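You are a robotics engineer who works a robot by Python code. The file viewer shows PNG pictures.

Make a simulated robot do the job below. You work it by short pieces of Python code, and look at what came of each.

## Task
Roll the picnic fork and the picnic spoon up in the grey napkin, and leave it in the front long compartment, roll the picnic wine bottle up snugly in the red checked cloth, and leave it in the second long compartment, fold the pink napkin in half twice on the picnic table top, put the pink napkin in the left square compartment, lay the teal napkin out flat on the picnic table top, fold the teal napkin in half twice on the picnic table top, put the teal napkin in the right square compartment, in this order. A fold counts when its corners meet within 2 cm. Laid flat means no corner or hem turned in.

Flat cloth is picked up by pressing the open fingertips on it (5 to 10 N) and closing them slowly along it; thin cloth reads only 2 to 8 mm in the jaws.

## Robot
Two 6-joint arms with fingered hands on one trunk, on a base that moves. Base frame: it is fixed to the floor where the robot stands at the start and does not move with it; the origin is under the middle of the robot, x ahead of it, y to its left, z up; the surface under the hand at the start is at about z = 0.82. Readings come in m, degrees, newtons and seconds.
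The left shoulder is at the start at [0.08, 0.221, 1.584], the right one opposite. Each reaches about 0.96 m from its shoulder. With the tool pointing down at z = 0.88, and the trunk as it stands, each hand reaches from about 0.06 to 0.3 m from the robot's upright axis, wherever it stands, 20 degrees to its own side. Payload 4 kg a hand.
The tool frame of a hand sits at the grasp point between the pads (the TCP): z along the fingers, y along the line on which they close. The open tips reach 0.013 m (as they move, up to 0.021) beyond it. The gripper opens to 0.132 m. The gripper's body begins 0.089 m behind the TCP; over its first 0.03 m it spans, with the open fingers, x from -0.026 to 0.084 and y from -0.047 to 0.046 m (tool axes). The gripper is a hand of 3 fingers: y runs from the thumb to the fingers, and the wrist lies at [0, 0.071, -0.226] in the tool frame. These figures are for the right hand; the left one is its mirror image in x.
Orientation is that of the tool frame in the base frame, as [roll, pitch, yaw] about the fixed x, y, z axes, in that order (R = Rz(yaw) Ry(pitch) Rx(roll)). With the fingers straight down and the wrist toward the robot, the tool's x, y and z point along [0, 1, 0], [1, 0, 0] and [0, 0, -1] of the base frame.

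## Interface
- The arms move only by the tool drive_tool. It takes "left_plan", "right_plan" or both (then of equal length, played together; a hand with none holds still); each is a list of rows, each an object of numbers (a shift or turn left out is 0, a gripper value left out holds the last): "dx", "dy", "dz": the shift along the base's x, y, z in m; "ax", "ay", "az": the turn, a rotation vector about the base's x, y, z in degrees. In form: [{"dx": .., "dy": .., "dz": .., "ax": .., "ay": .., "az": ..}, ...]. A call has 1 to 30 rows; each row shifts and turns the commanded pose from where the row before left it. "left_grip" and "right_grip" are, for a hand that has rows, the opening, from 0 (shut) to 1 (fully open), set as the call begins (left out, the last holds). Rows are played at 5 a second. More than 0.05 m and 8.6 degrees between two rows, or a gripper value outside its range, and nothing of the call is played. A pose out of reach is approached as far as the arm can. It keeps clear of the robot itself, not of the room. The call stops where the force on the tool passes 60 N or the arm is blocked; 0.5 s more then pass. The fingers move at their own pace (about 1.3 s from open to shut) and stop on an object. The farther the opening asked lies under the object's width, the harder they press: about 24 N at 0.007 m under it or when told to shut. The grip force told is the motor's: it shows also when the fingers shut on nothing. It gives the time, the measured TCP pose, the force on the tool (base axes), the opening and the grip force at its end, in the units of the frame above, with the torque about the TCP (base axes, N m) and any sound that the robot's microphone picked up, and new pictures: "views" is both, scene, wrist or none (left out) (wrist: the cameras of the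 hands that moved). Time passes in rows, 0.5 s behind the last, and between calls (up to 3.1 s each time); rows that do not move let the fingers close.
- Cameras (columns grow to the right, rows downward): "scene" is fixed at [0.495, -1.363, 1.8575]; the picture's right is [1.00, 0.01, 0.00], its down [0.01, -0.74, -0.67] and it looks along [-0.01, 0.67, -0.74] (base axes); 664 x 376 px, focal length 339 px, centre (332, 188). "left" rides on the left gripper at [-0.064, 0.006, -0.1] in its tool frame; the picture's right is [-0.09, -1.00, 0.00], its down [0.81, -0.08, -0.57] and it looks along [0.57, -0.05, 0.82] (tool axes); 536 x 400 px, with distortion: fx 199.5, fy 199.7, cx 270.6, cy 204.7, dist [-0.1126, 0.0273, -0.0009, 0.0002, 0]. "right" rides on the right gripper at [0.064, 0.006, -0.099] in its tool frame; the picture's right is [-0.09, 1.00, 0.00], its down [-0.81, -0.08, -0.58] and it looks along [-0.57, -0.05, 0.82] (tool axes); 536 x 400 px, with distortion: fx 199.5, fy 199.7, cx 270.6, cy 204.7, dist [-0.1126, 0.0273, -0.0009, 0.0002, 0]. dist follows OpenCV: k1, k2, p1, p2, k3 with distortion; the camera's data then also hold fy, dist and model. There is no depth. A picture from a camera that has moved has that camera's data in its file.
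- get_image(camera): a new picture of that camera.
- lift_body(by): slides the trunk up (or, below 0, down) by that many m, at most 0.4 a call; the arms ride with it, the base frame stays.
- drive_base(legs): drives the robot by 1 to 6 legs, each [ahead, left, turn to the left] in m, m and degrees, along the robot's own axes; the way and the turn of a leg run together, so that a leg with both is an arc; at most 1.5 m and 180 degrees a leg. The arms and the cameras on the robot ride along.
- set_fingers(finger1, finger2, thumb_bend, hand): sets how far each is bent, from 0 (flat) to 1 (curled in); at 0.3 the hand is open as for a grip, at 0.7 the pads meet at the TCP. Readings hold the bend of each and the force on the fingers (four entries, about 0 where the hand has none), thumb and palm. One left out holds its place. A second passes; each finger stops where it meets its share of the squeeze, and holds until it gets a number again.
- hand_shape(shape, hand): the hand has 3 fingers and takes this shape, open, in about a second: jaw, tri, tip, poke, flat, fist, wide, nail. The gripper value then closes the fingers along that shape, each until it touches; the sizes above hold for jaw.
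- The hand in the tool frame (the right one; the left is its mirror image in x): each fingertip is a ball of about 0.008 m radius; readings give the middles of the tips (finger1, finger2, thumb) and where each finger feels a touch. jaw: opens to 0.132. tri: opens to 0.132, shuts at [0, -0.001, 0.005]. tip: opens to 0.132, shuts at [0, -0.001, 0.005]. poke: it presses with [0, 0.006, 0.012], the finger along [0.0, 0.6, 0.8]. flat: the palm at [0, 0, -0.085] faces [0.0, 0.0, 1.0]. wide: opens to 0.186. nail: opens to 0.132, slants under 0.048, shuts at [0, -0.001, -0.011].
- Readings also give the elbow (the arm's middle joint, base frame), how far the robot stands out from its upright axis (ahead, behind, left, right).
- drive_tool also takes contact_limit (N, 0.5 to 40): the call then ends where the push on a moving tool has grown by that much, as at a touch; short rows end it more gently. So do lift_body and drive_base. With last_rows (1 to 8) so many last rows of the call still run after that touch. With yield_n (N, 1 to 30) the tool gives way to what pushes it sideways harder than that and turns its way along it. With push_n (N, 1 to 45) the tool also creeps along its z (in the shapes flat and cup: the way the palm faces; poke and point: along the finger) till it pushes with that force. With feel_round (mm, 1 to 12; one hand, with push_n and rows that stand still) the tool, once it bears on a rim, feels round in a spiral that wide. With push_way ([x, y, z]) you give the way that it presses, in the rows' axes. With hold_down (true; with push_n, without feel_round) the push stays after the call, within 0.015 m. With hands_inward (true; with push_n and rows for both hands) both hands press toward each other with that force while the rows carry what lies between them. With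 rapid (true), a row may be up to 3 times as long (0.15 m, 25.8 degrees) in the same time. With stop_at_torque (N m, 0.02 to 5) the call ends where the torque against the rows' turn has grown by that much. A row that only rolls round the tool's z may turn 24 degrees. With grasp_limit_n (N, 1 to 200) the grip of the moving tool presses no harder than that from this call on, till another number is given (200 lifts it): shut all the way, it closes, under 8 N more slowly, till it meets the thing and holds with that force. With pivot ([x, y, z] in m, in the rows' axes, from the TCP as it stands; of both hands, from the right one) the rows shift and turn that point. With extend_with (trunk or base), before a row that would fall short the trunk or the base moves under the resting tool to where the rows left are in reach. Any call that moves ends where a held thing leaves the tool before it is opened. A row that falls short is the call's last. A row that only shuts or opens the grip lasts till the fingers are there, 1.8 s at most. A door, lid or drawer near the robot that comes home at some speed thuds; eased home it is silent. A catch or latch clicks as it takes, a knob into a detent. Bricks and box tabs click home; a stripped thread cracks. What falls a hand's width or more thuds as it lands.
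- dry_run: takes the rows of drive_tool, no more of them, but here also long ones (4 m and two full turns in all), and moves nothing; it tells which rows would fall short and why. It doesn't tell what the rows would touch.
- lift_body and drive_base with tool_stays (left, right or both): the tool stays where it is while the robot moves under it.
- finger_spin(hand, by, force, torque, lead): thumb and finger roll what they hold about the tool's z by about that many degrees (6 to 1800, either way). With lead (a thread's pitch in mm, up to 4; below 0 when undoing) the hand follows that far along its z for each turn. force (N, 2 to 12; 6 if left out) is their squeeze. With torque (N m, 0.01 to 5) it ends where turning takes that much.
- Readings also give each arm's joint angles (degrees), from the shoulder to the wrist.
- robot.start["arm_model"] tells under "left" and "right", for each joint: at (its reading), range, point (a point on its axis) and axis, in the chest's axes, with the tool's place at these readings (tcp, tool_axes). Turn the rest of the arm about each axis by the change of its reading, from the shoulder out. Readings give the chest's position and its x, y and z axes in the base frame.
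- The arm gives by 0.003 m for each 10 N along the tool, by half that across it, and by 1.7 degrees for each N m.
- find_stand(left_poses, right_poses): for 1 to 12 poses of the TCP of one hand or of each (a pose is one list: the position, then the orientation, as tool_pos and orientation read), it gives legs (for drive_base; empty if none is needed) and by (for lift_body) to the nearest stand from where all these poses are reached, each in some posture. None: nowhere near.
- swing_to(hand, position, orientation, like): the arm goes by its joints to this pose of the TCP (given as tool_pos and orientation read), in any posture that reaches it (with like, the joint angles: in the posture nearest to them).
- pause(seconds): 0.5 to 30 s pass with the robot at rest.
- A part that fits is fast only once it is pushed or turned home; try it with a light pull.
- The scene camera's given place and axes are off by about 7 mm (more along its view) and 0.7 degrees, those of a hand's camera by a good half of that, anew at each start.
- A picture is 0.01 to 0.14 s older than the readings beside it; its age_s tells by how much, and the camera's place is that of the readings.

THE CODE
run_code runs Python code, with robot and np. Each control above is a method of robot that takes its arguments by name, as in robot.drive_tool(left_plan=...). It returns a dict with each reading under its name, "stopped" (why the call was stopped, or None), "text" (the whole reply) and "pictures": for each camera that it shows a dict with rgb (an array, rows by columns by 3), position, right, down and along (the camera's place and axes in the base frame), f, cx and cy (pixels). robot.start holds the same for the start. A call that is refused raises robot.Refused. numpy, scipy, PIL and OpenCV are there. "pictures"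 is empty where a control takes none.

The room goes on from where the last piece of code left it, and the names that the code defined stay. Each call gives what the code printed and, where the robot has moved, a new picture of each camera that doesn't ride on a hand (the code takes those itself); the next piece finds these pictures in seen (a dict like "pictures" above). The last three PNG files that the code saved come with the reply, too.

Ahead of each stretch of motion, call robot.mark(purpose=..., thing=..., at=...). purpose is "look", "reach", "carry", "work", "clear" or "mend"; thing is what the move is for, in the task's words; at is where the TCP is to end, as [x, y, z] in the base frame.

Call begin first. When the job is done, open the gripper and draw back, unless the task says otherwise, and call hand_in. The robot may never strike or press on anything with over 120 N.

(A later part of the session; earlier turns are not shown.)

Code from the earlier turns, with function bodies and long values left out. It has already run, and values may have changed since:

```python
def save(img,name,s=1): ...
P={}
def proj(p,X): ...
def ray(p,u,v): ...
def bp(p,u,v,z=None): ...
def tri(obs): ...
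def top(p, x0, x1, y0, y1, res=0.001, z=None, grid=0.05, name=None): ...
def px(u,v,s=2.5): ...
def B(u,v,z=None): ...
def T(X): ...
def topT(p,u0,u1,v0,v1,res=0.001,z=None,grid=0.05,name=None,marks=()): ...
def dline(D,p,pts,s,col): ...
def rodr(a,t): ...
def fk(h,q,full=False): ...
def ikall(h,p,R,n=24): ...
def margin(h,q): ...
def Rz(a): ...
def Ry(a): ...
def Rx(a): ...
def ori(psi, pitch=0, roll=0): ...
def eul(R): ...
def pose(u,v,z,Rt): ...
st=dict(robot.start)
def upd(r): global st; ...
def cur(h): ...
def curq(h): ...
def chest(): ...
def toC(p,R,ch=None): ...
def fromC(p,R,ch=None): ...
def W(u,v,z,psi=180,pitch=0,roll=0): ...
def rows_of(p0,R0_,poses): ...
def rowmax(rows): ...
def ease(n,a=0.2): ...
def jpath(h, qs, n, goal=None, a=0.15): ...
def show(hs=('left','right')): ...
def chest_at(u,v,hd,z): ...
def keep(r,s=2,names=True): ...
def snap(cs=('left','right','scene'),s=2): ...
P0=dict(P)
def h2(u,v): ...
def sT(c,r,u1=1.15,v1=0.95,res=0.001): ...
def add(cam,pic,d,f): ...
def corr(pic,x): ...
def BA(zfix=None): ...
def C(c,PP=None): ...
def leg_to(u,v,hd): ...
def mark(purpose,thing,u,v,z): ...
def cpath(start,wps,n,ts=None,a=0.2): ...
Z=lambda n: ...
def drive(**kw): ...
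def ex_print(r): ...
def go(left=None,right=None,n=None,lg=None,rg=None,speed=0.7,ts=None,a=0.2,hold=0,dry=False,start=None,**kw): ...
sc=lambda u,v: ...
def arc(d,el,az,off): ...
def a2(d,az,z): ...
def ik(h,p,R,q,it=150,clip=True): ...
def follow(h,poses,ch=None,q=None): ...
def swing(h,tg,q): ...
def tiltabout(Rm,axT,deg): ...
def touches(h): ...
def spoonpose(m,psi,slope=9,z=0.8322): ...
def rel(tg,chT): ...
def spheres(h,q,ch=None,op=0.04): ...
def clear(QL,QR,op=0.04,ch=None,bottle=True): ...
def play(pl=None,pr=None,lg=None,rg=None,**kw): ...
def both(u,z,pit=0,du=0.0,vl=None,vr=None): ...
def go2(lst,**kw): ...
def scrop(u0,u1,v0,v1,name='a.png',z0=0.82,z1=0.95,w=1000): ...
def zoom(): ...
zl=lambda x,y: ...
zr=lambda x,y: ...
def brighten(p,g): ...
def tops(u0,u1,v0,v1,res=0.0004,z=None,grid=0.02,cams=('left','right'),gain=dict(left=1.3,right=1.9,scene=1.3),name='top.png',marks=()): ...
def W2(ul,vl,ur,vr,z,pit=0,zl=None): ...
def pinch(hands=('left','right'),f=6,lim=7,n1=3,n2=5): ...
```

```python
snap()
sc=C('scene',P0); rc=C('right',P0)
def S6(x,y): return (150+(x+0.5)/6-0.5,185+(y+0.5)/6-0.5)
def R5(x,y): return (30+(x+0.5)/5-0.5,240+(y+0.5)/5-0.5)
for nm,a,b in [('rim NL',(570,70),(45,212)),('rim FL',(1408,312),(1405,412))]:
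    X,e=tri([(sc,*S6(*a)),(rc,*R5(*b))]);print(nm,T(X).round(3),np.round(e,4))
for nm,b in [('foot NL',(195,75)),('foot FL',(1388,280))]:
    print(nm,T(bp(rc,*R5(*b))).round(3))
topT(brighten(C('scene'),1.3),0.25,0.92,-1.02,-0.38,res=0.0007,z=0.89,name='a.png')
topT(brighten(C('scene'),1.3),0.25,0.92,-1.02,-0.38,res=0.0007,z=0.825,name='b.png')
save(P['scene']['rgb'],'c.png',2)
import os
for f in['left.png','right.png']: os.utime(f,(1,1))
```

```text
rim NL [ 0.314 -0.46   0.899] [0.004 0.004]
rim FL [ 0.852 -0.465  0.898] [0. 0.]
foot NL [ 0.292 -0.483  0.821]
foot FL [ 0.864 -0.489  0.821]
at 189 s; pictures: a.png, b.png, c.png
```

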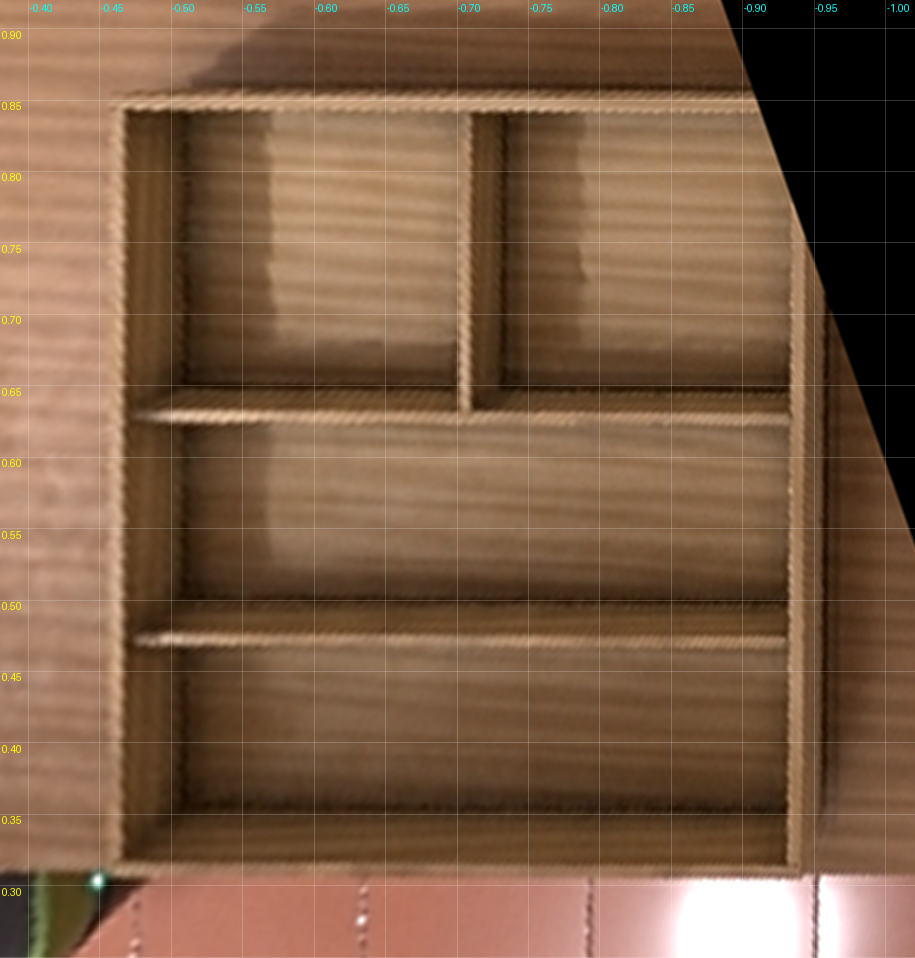

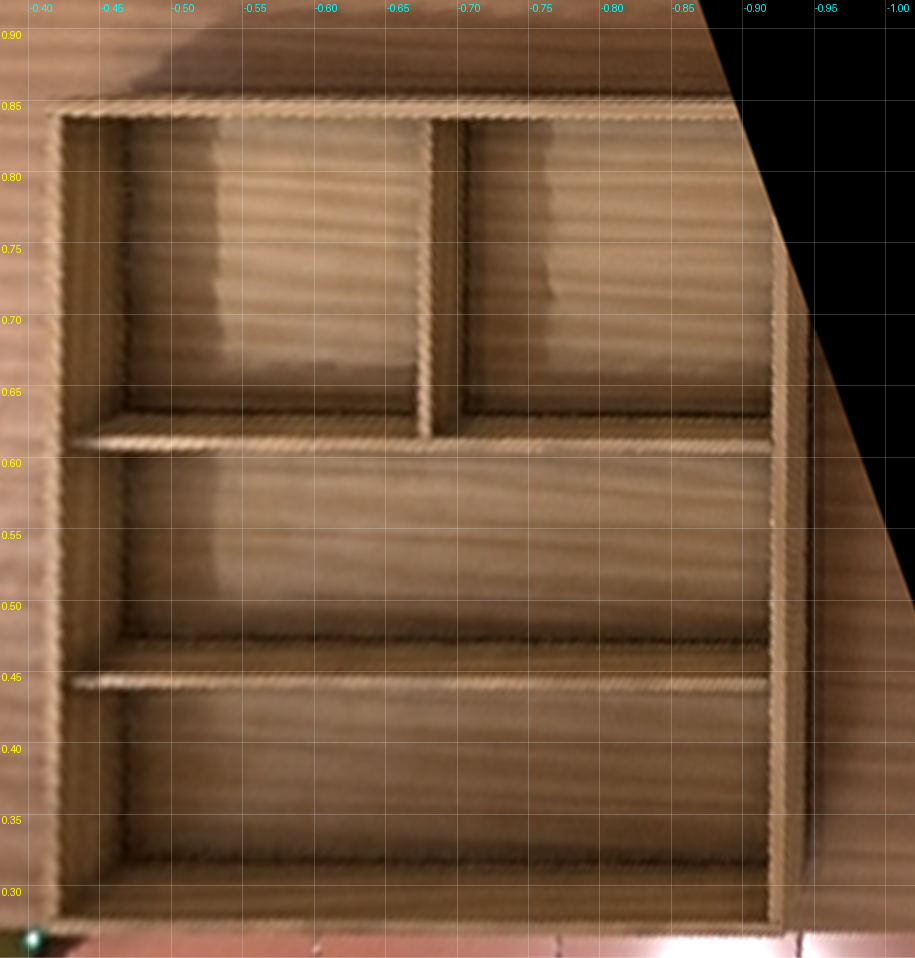

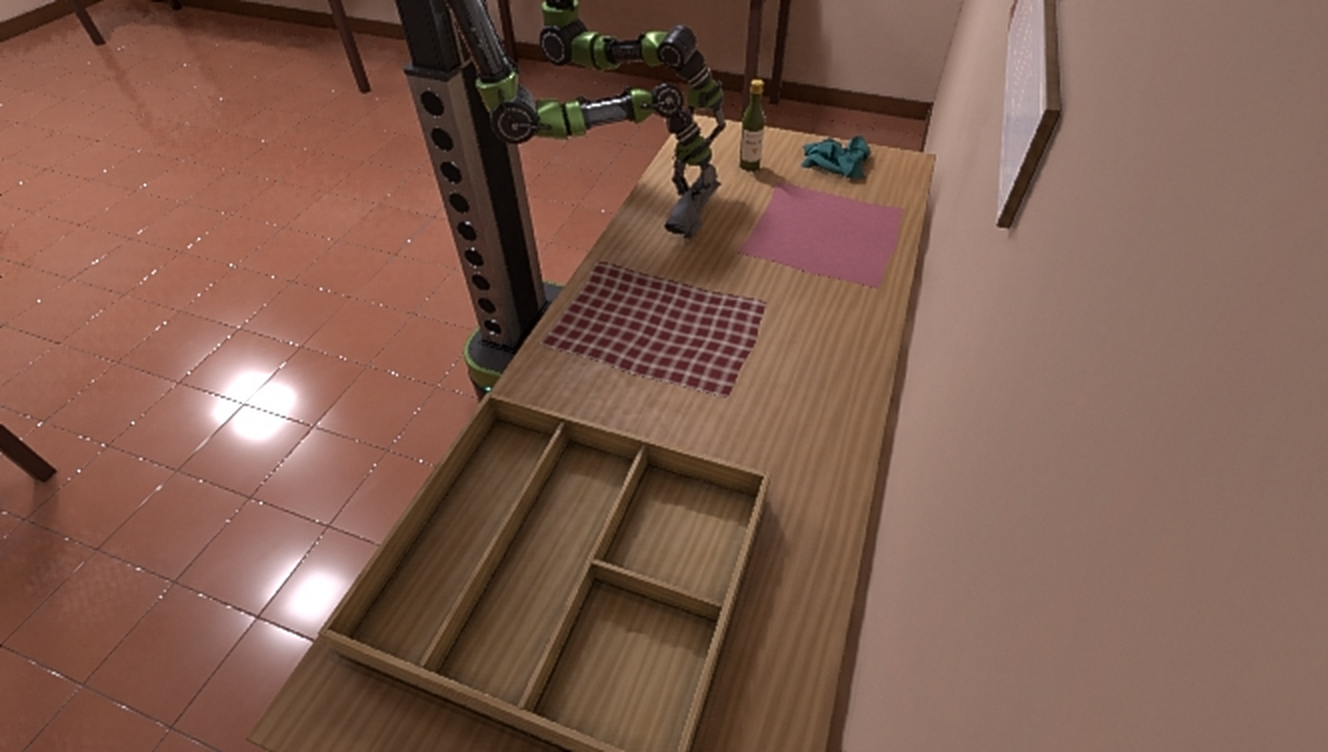

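```python
show(('left','right'))
mark('carry','grey napkin roll',0.385,-0.66,0.985)
tl=W(0.41,0.47,1.04,-180);tr=W(0.385,0.285,0.985,175)
go(left=tl,right=tr,dry=True,speed=0.4);
```

```text
left uvz [0.441 0.454 0.95 ] z-ax [-0. -0. -1.] y-ax [-0.99 -0.12  0.  ] F [-0.5  0.  -0.1] open 0.0151 grip 0.0 q [ -11.   -8.  113.  -12.  -67. -161.] ff [0.0, 0.0, 0.0, 0.1, 0.1, 0.1]
right uvz [0.469 0.285 0.894] z-ax [ 0.   -0.01 -1.  ] y-ax [-1.    0.08 -0.  ] F [ 0.6  0.5 -0.5] open 0.0 grip 14.1 q [ -33.    5.   90.  -26.  -63. -138.] ff [1.0, 0.9, 0.0, 0.0, 0.7, 0.1]
t 187.3 stopped None base [-0.034  0.289] -0.3 chest z 1.5017
left n 8 ik err 0.0067 margin 0.0 maxdq 2.6 end [  -8.   -9.  130.   -5.  -81. -172.]
right n 8 ik err 0.0001 margin 32.4 maxdq 4.0 end [ -40.   -4.  115.  -27.  -81. -138.]
every row is in reach
at 189 s; pictures: scene
```

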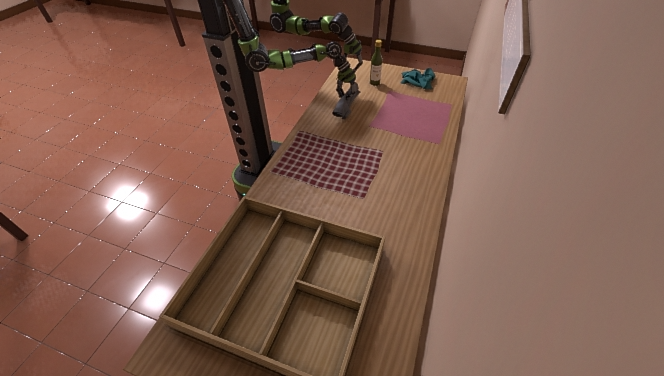

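```python
tl=W(0.43,0.46,1.03,-168);tr=W(0.385,0.285,0.985,175)
go(left=tl,right=tr,speed=0.4,rg=0,grasp_limit_n=14)
snap();scrop(0.25,0.6,0.1,0.5,z1=1.05)
```

```text
at 192 s; pictures: scene, left.png, right.png, a.png
```

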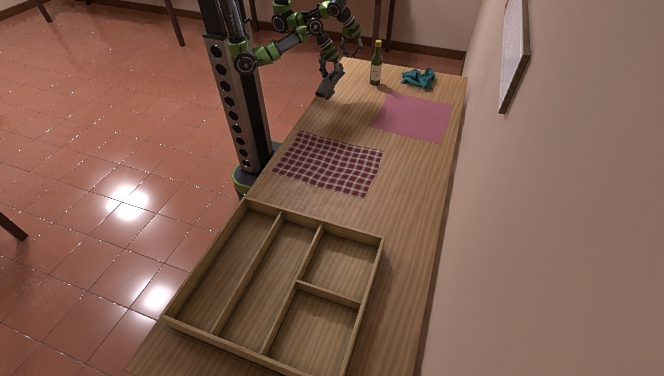

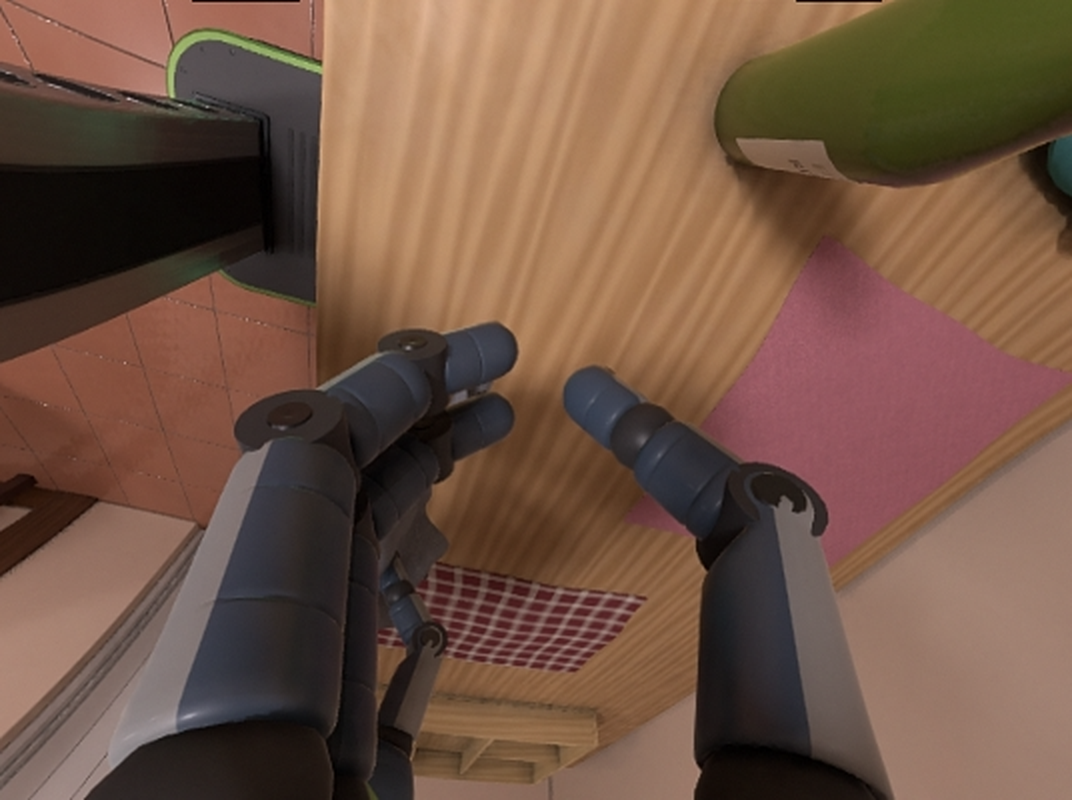

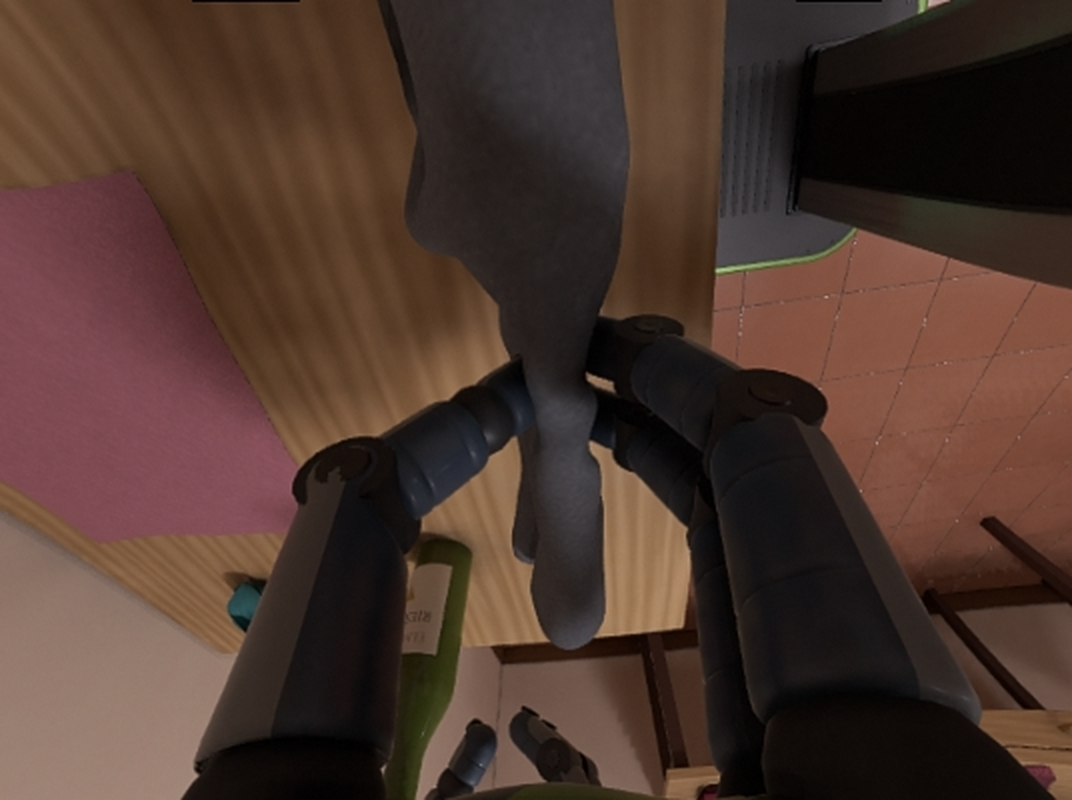

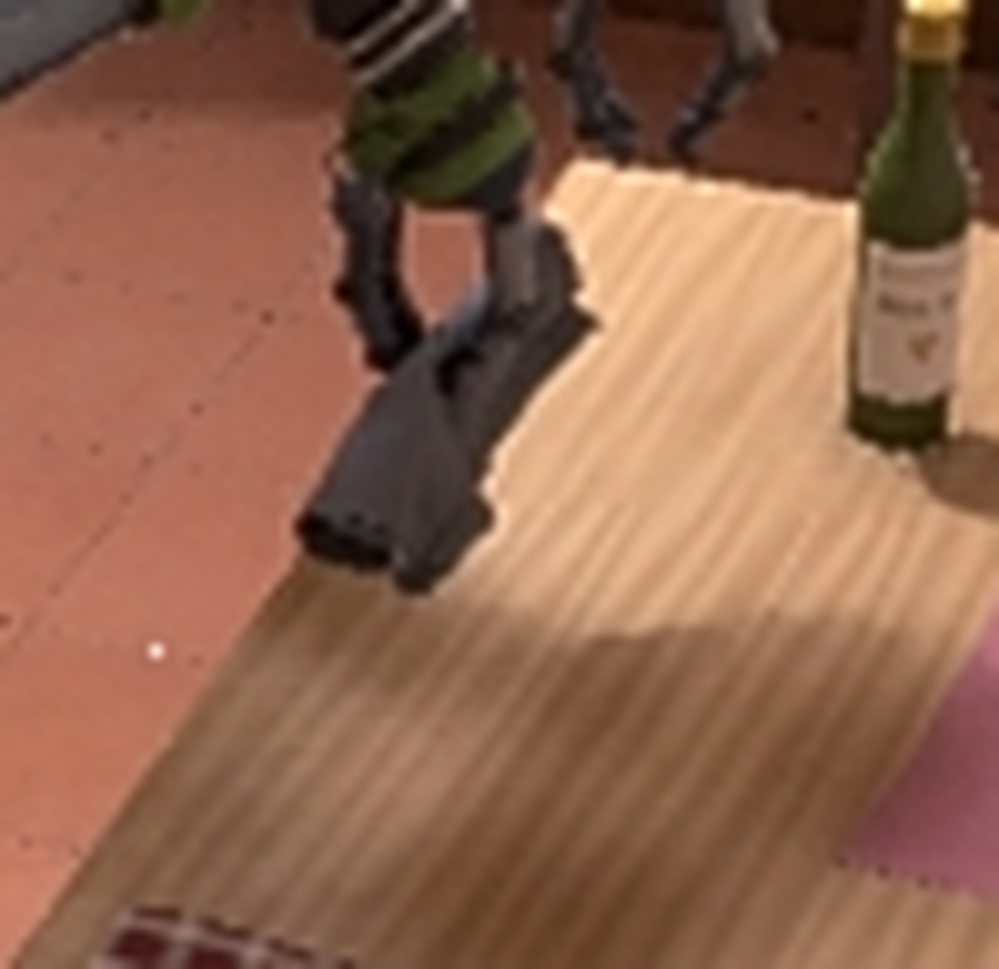

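```python
print({k:v for k,v in st.items() if 'stands' in k})
r=upd(robot.drive_base(legs=[leg_to(-0.034,-0.66,0)]));ex_print(r);show(('left','right'))
snap();scrop(0.25,0.6,-0.9,-0.45,z1=1.05)
```

```text
{'stands out': [0.525, 0.29, 0.305, 0.321]}
left uvz [ 0.434 -0.49   1.03 ] z-ax [ 0. -0. -1.] y-ax [-0.98 -0.22 -0.  ] F [-0.3 -0.4 -0.2] open 0.0151 grip 0.0 q [ -11.   -6.  124.  -15.  -81. -159.] ff [0.0, 0.0, 0.0, 0.0, 0.1, 0.1]
right uvz [ 0.39  -0.666  0.986] z-ax [-0.  0. -1.] y-ax [-1.    0.07  0.  ] F [-0.4  0.1 -1. ] open 0.0 grip 13.8 q [ -40.   -4.  115.  -27.  -81. -138.] ff [0.1, 0.0, 0.1, 0.0, 0.0, 0.0]
t 218.3 stopped None base [-0.027 -0.671] 0.4 chest z 1.5015
at 218 s; pictures: scene, left.png, right.png, a.png
```

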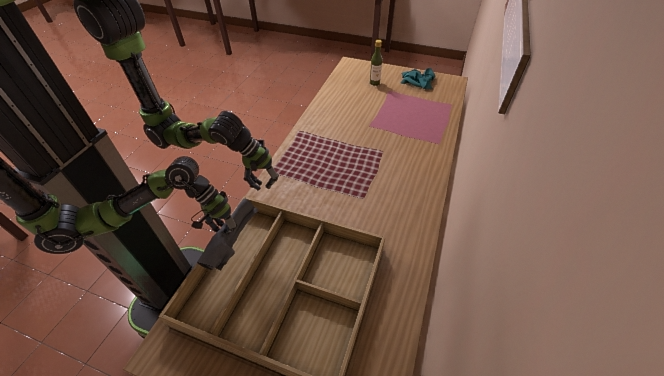

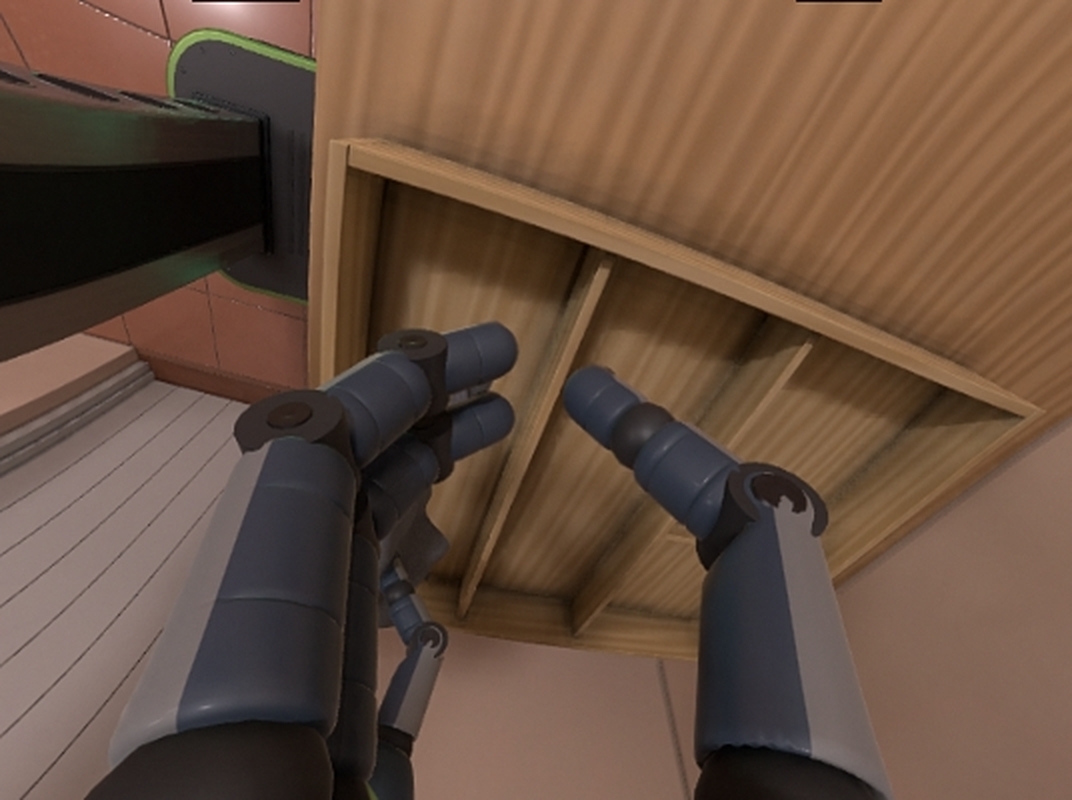

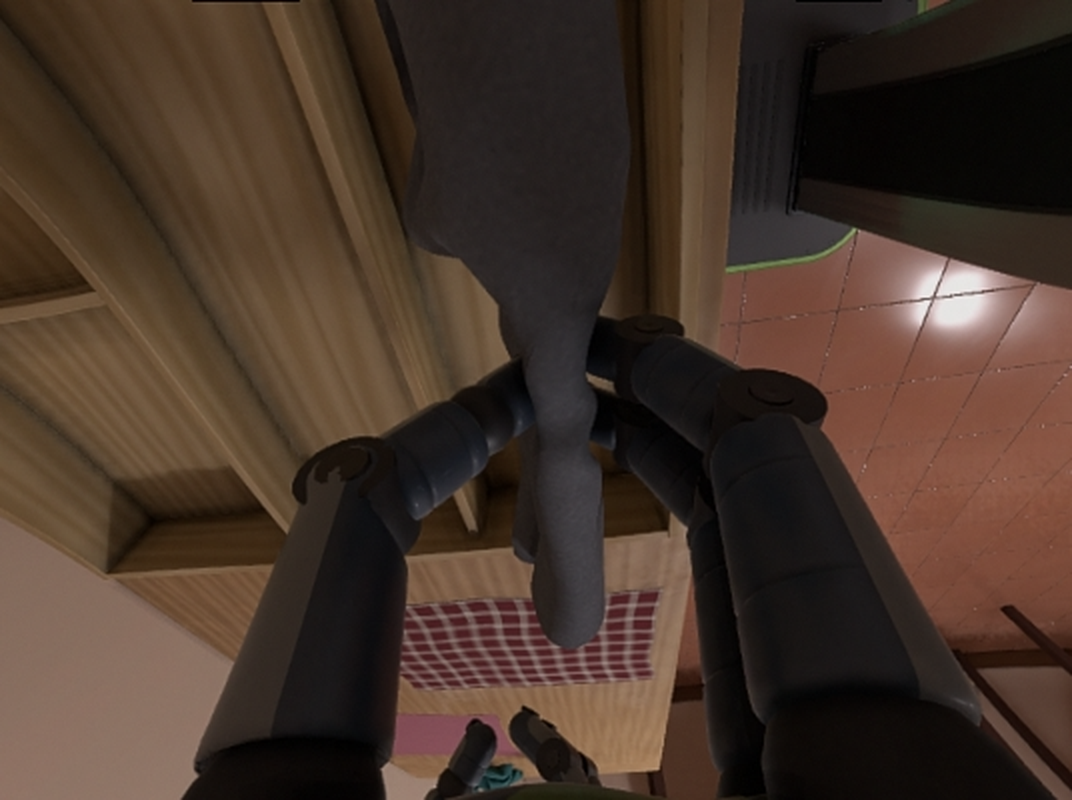

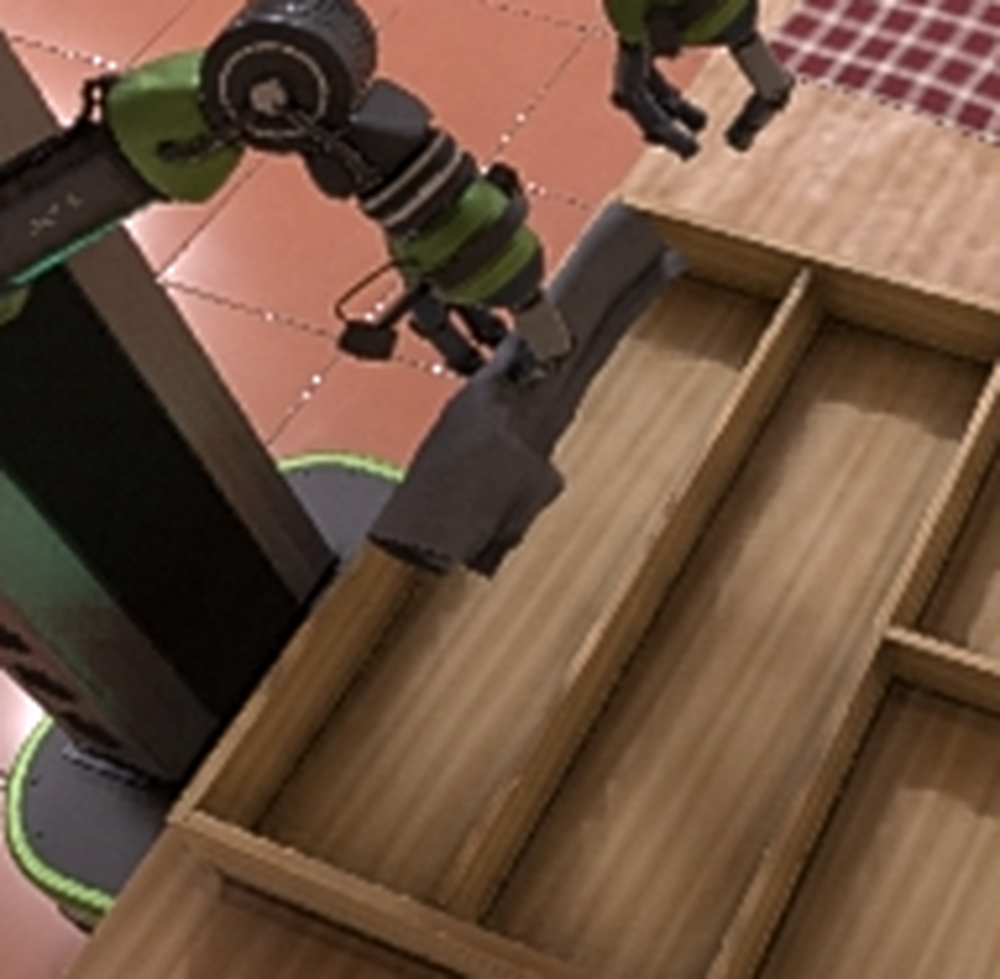

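```python
L=C('left');Rr=C('right');S=C('scene')
for nm,a,b in [('inner rim NL',(349,166),(668,533)),('div1 top',(607,260),(474,530)),('inner rim FL',(1025,415),(108,572)),('floor FL',(945,388),(150,522)),('cross div',(672,537),(100,297))]:
    X,e=tri([(L,*h2(*a)),(Rr,*h2(*b))]);print(nm,T(X).round(3),np.round(e,4))
for z in(0.825,0.83,0.835):
    print(z,[T(bp(L,*h2(*a),z)).round(3)[:2] for a in[(385,181),(586,243),(767,314),(945,388)]])
PT=dict(P)
tops(0.27,0.67,-0.95,-0.43,res=0.0006,z=0.88)
```

```text
inner rim NL [ 0.324 -0.466  0.899] [0.001 0.001]
div1 top [ 0.474 -0.475  0.883] [0.002 0.002]
inner rim FL [ 0.852 -0.469  0.894] [0.004 0.004]
floor FL [ 0.835 -0.482  0.844] [0.005 0.005]
cross div [ 0.645 -0.704  0.879] [0. 0.]
0.825 [array([ 0.322, -0.481]), array([ 0.467, -0.479]), array([ 0.628, -0.482]), array([ 0.853, -0.484])]
0.83 [array([ 0.323, -0.48 ]), array([ 0.466, -0.479]), array([ 0.625, -0.481]), array([ 0.846, -0.483])]
0.835 [array([ 0.325, -0.479]), array([ 0.465, -0.478]), array([ 0.621, -0.48 ]), array([ 0.838, -0.482])]
at 218 s; pictures: top.png
```

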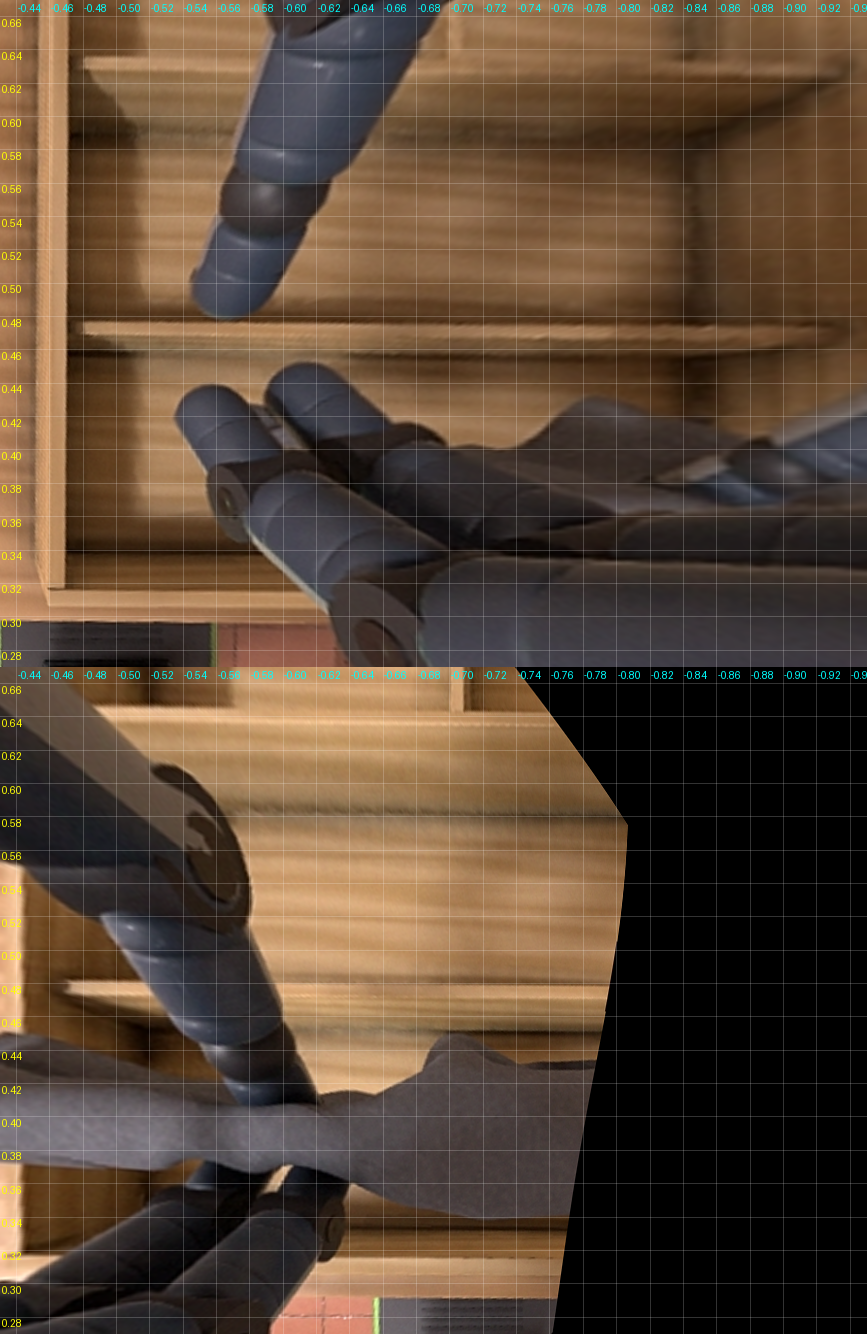

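```python
mark('carry','grey napkin roll',0.402,-0.68,0.848)
go(right=[W(0.368,-0.675,0.94,175),W(0.362,-0.68,0.903,175)],speed=0.45,rg=0,grasp_limit_n=14)
r=go(right=[W(0.376,-0.68,0.884,175),W(0.396,-0.68,0.862,175),W(0.403,-0.68,0.846,175)],n=12,contact_limit=4,a=0.1)
show(('right',));snap();scrop(0.25,0.6,-0.9,-0.45,z1=0.95)
```

```text
STOPPED stopped in row 12 (right hand): the force on the tool changed by as much as was asked; the commanded pose now lies on the row's line, as far along as the tool got
stopped in row 12 (right hand): the force on the tool changed by as much as was asked; the commanded pose now lies on the row's line, as far along as the tool got
right uvz [ 0.403 -0.678  0.854] z-ax [ 0.    0.01 -1.  ] y-ax [-1.    0.09 -0.  ] F [-0.7 -0.8  0.6] open 0.0 grip 13.2 q [ -37.   -5.   94.  -30.  -60. -129.] ff [0.1, 0.0, 0.1, 0.1, 0.1, 0.0]
t 223.6 stopped stopped in row 12 (right hand): the force on the tool changed by as much as was asked; the commanded pose now lies on the row's line, as far along as the tool got base [-0.027 -0.671] 0.4 chest z 1.5014
at 225 s; pictures: scene, left.png, right.png, a.png
```

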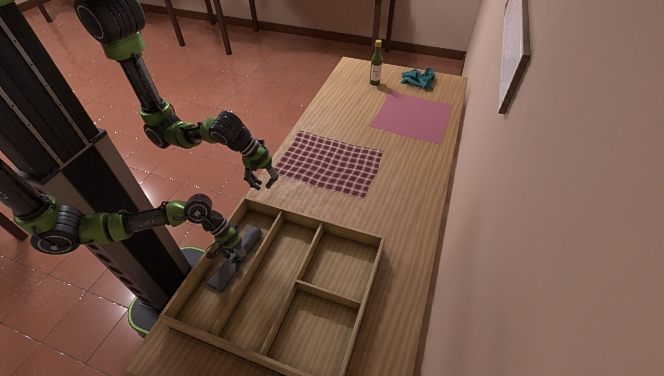

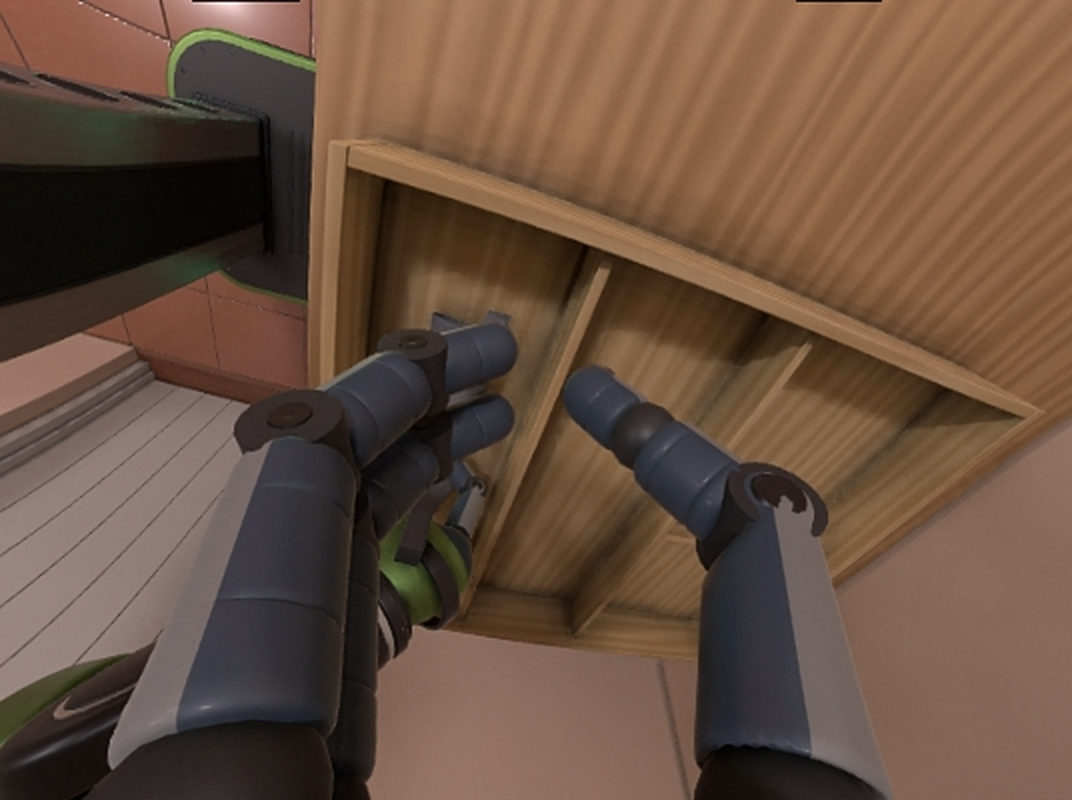

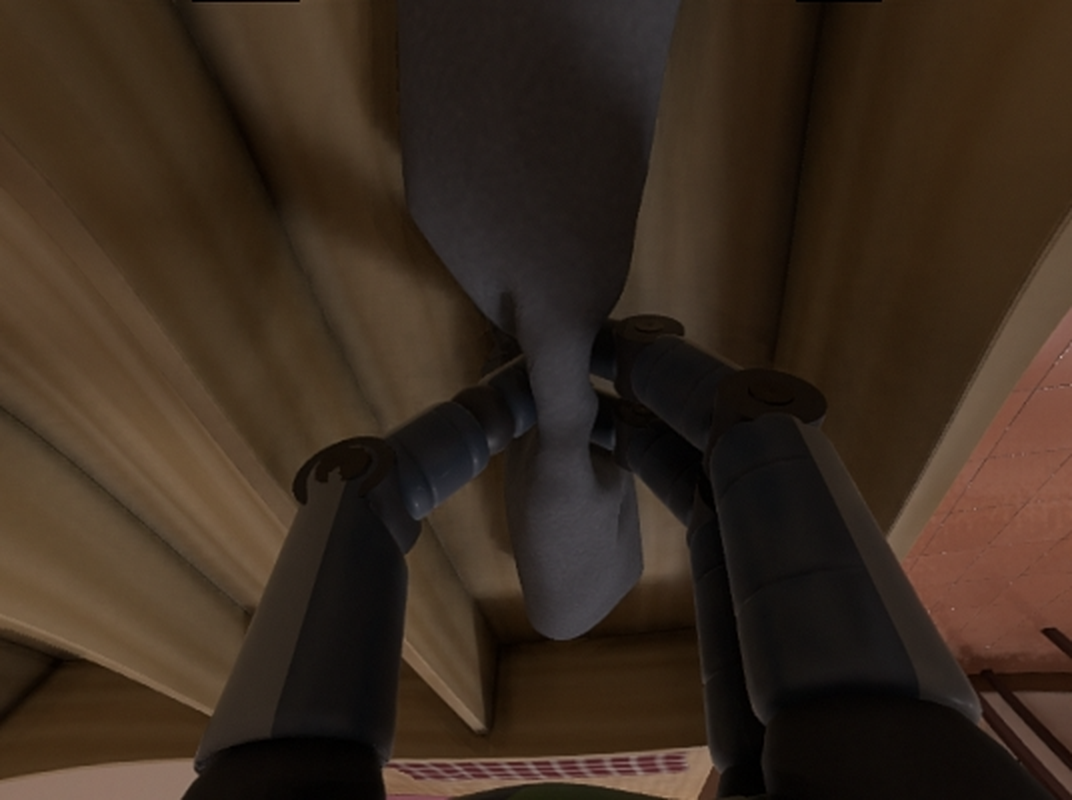

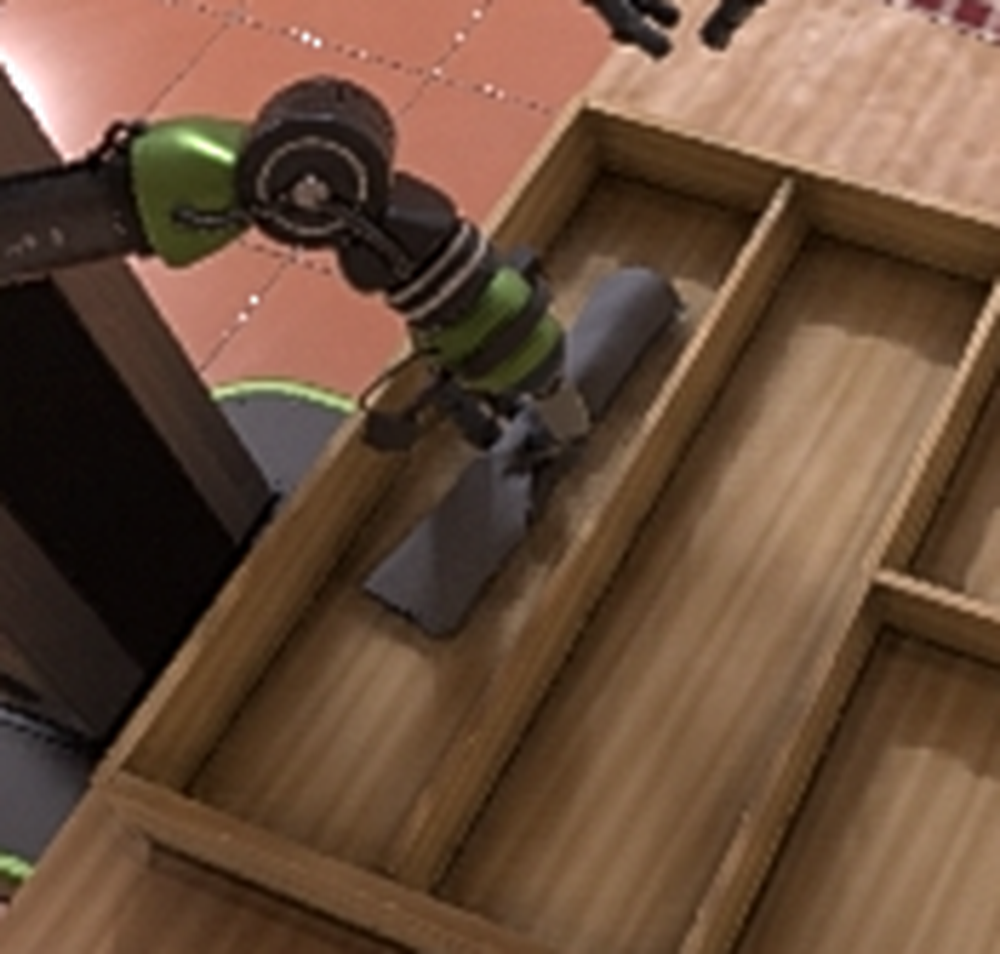

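```python
mark('clear','grey napkin roll',0.40,-0.678,0.96)
drive(right_plan=Z(2),right_grip=0.3)
show(('right',))
go(right=[W(0.401,-0.678,0.88,175),W(0.40,-0.678,0.965,175)],n=8)
snap();scrop(0.25,0.6,-0.9,-0.45,z1=0.95)
```

```text
right uvz [ 0.403 -0.678  0.854] z-ax [ 0.    0.01 -1.  ] y-ax [-1.    0.09 -0.  ] F [-0.2 -0.6 -0.5] open 0.0399 grip 0.0 q [ -37.   -5.   94.  -30.  -60. -129.] ff [0.0, 0.0, 0.0, 0.0, 0.0, 0.0]
t 225.7 stopped None base [-0.027 -0.671] 0.4 chest z 1.5014
at 228 s; pictures: scene, left.png, right.png, a.png
```

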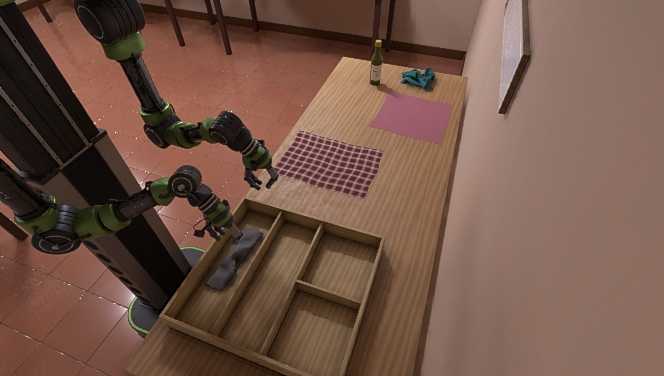

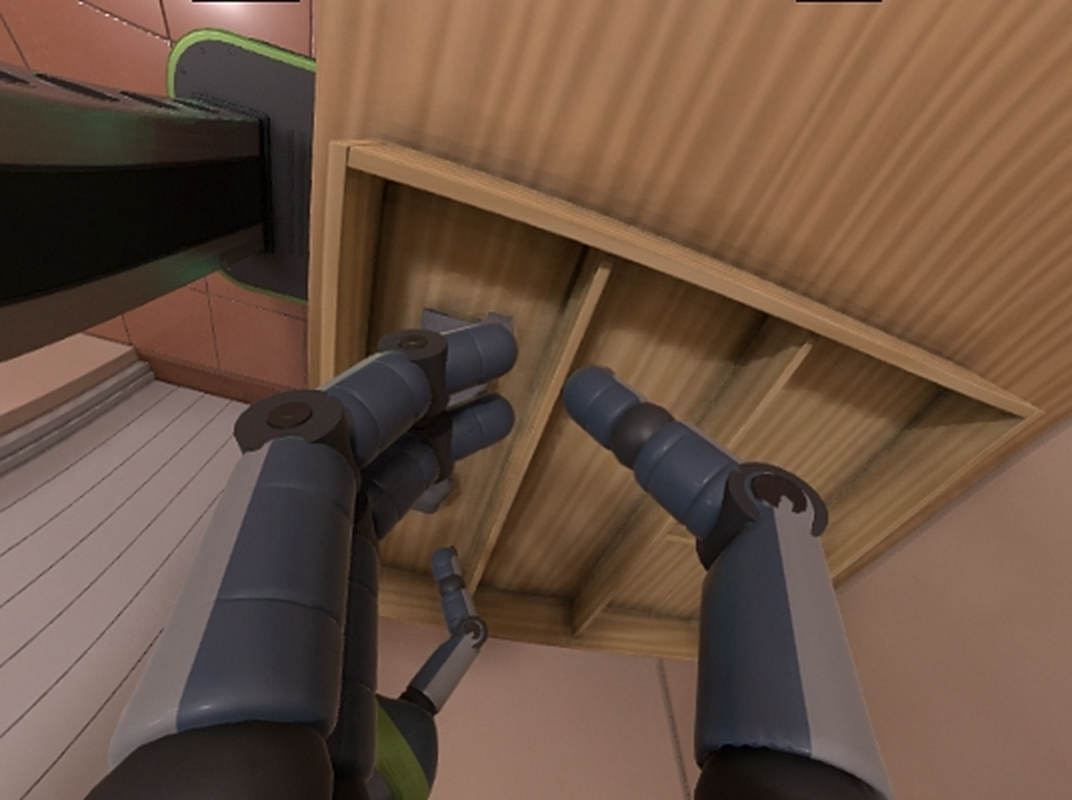

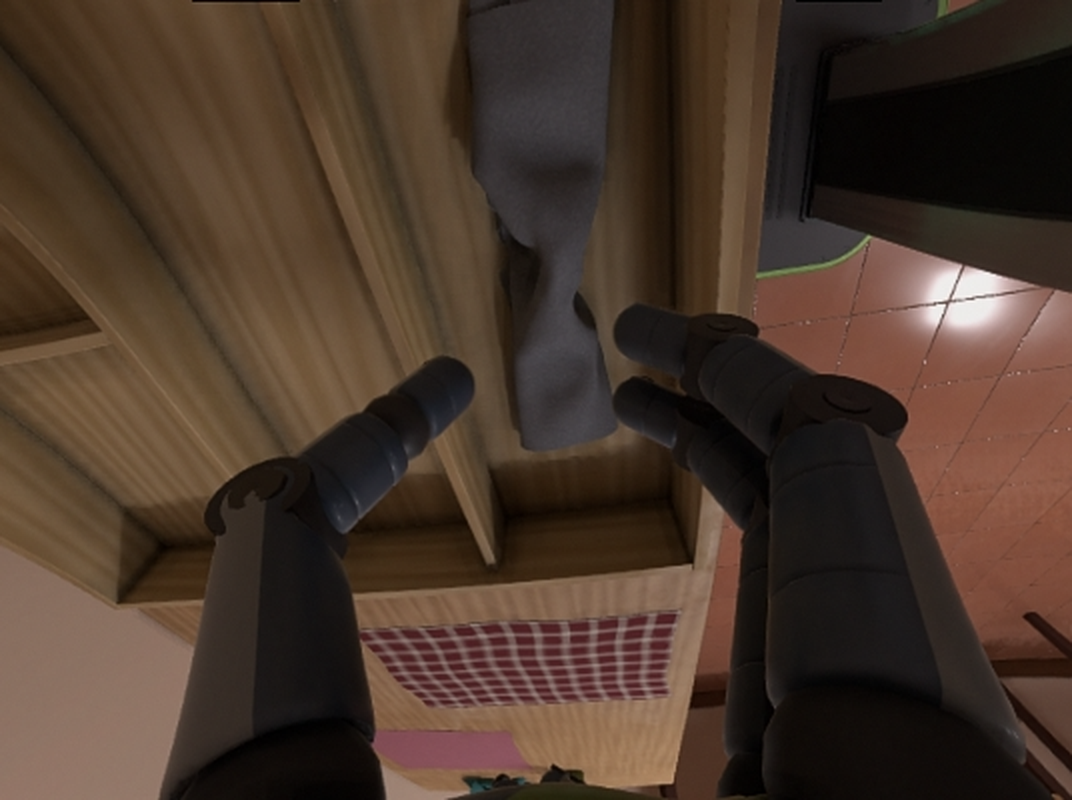

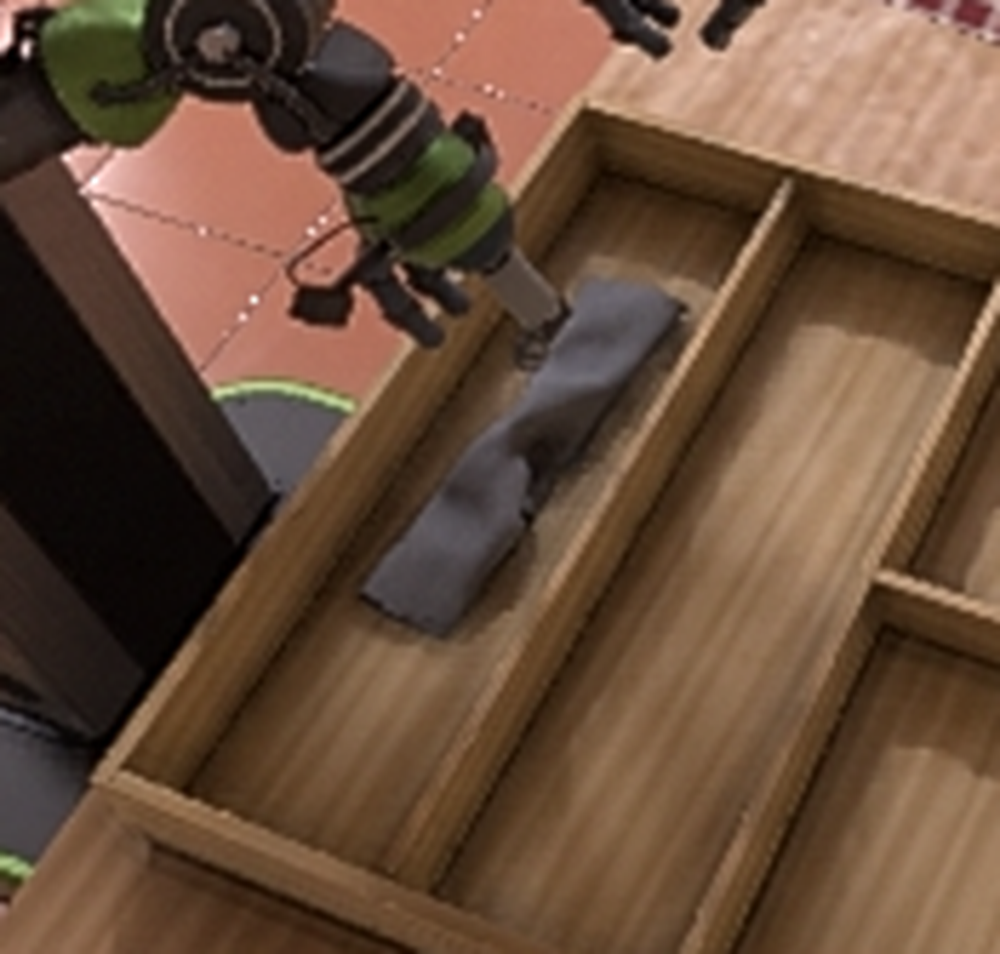

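```python
save(np.clip(P['right']['rgb'][0:240,190:350]*2.6,0,255).astype(np.uint8),'a.png',4)
tops(0.31,0.48,-0.85,-0.5,res=0.0003,z=0.84,cams=('right','scene'),gain=dict(right=2.4,scene=1.6))
```

```text
at 228 s; pictures: a.png, top.png
```

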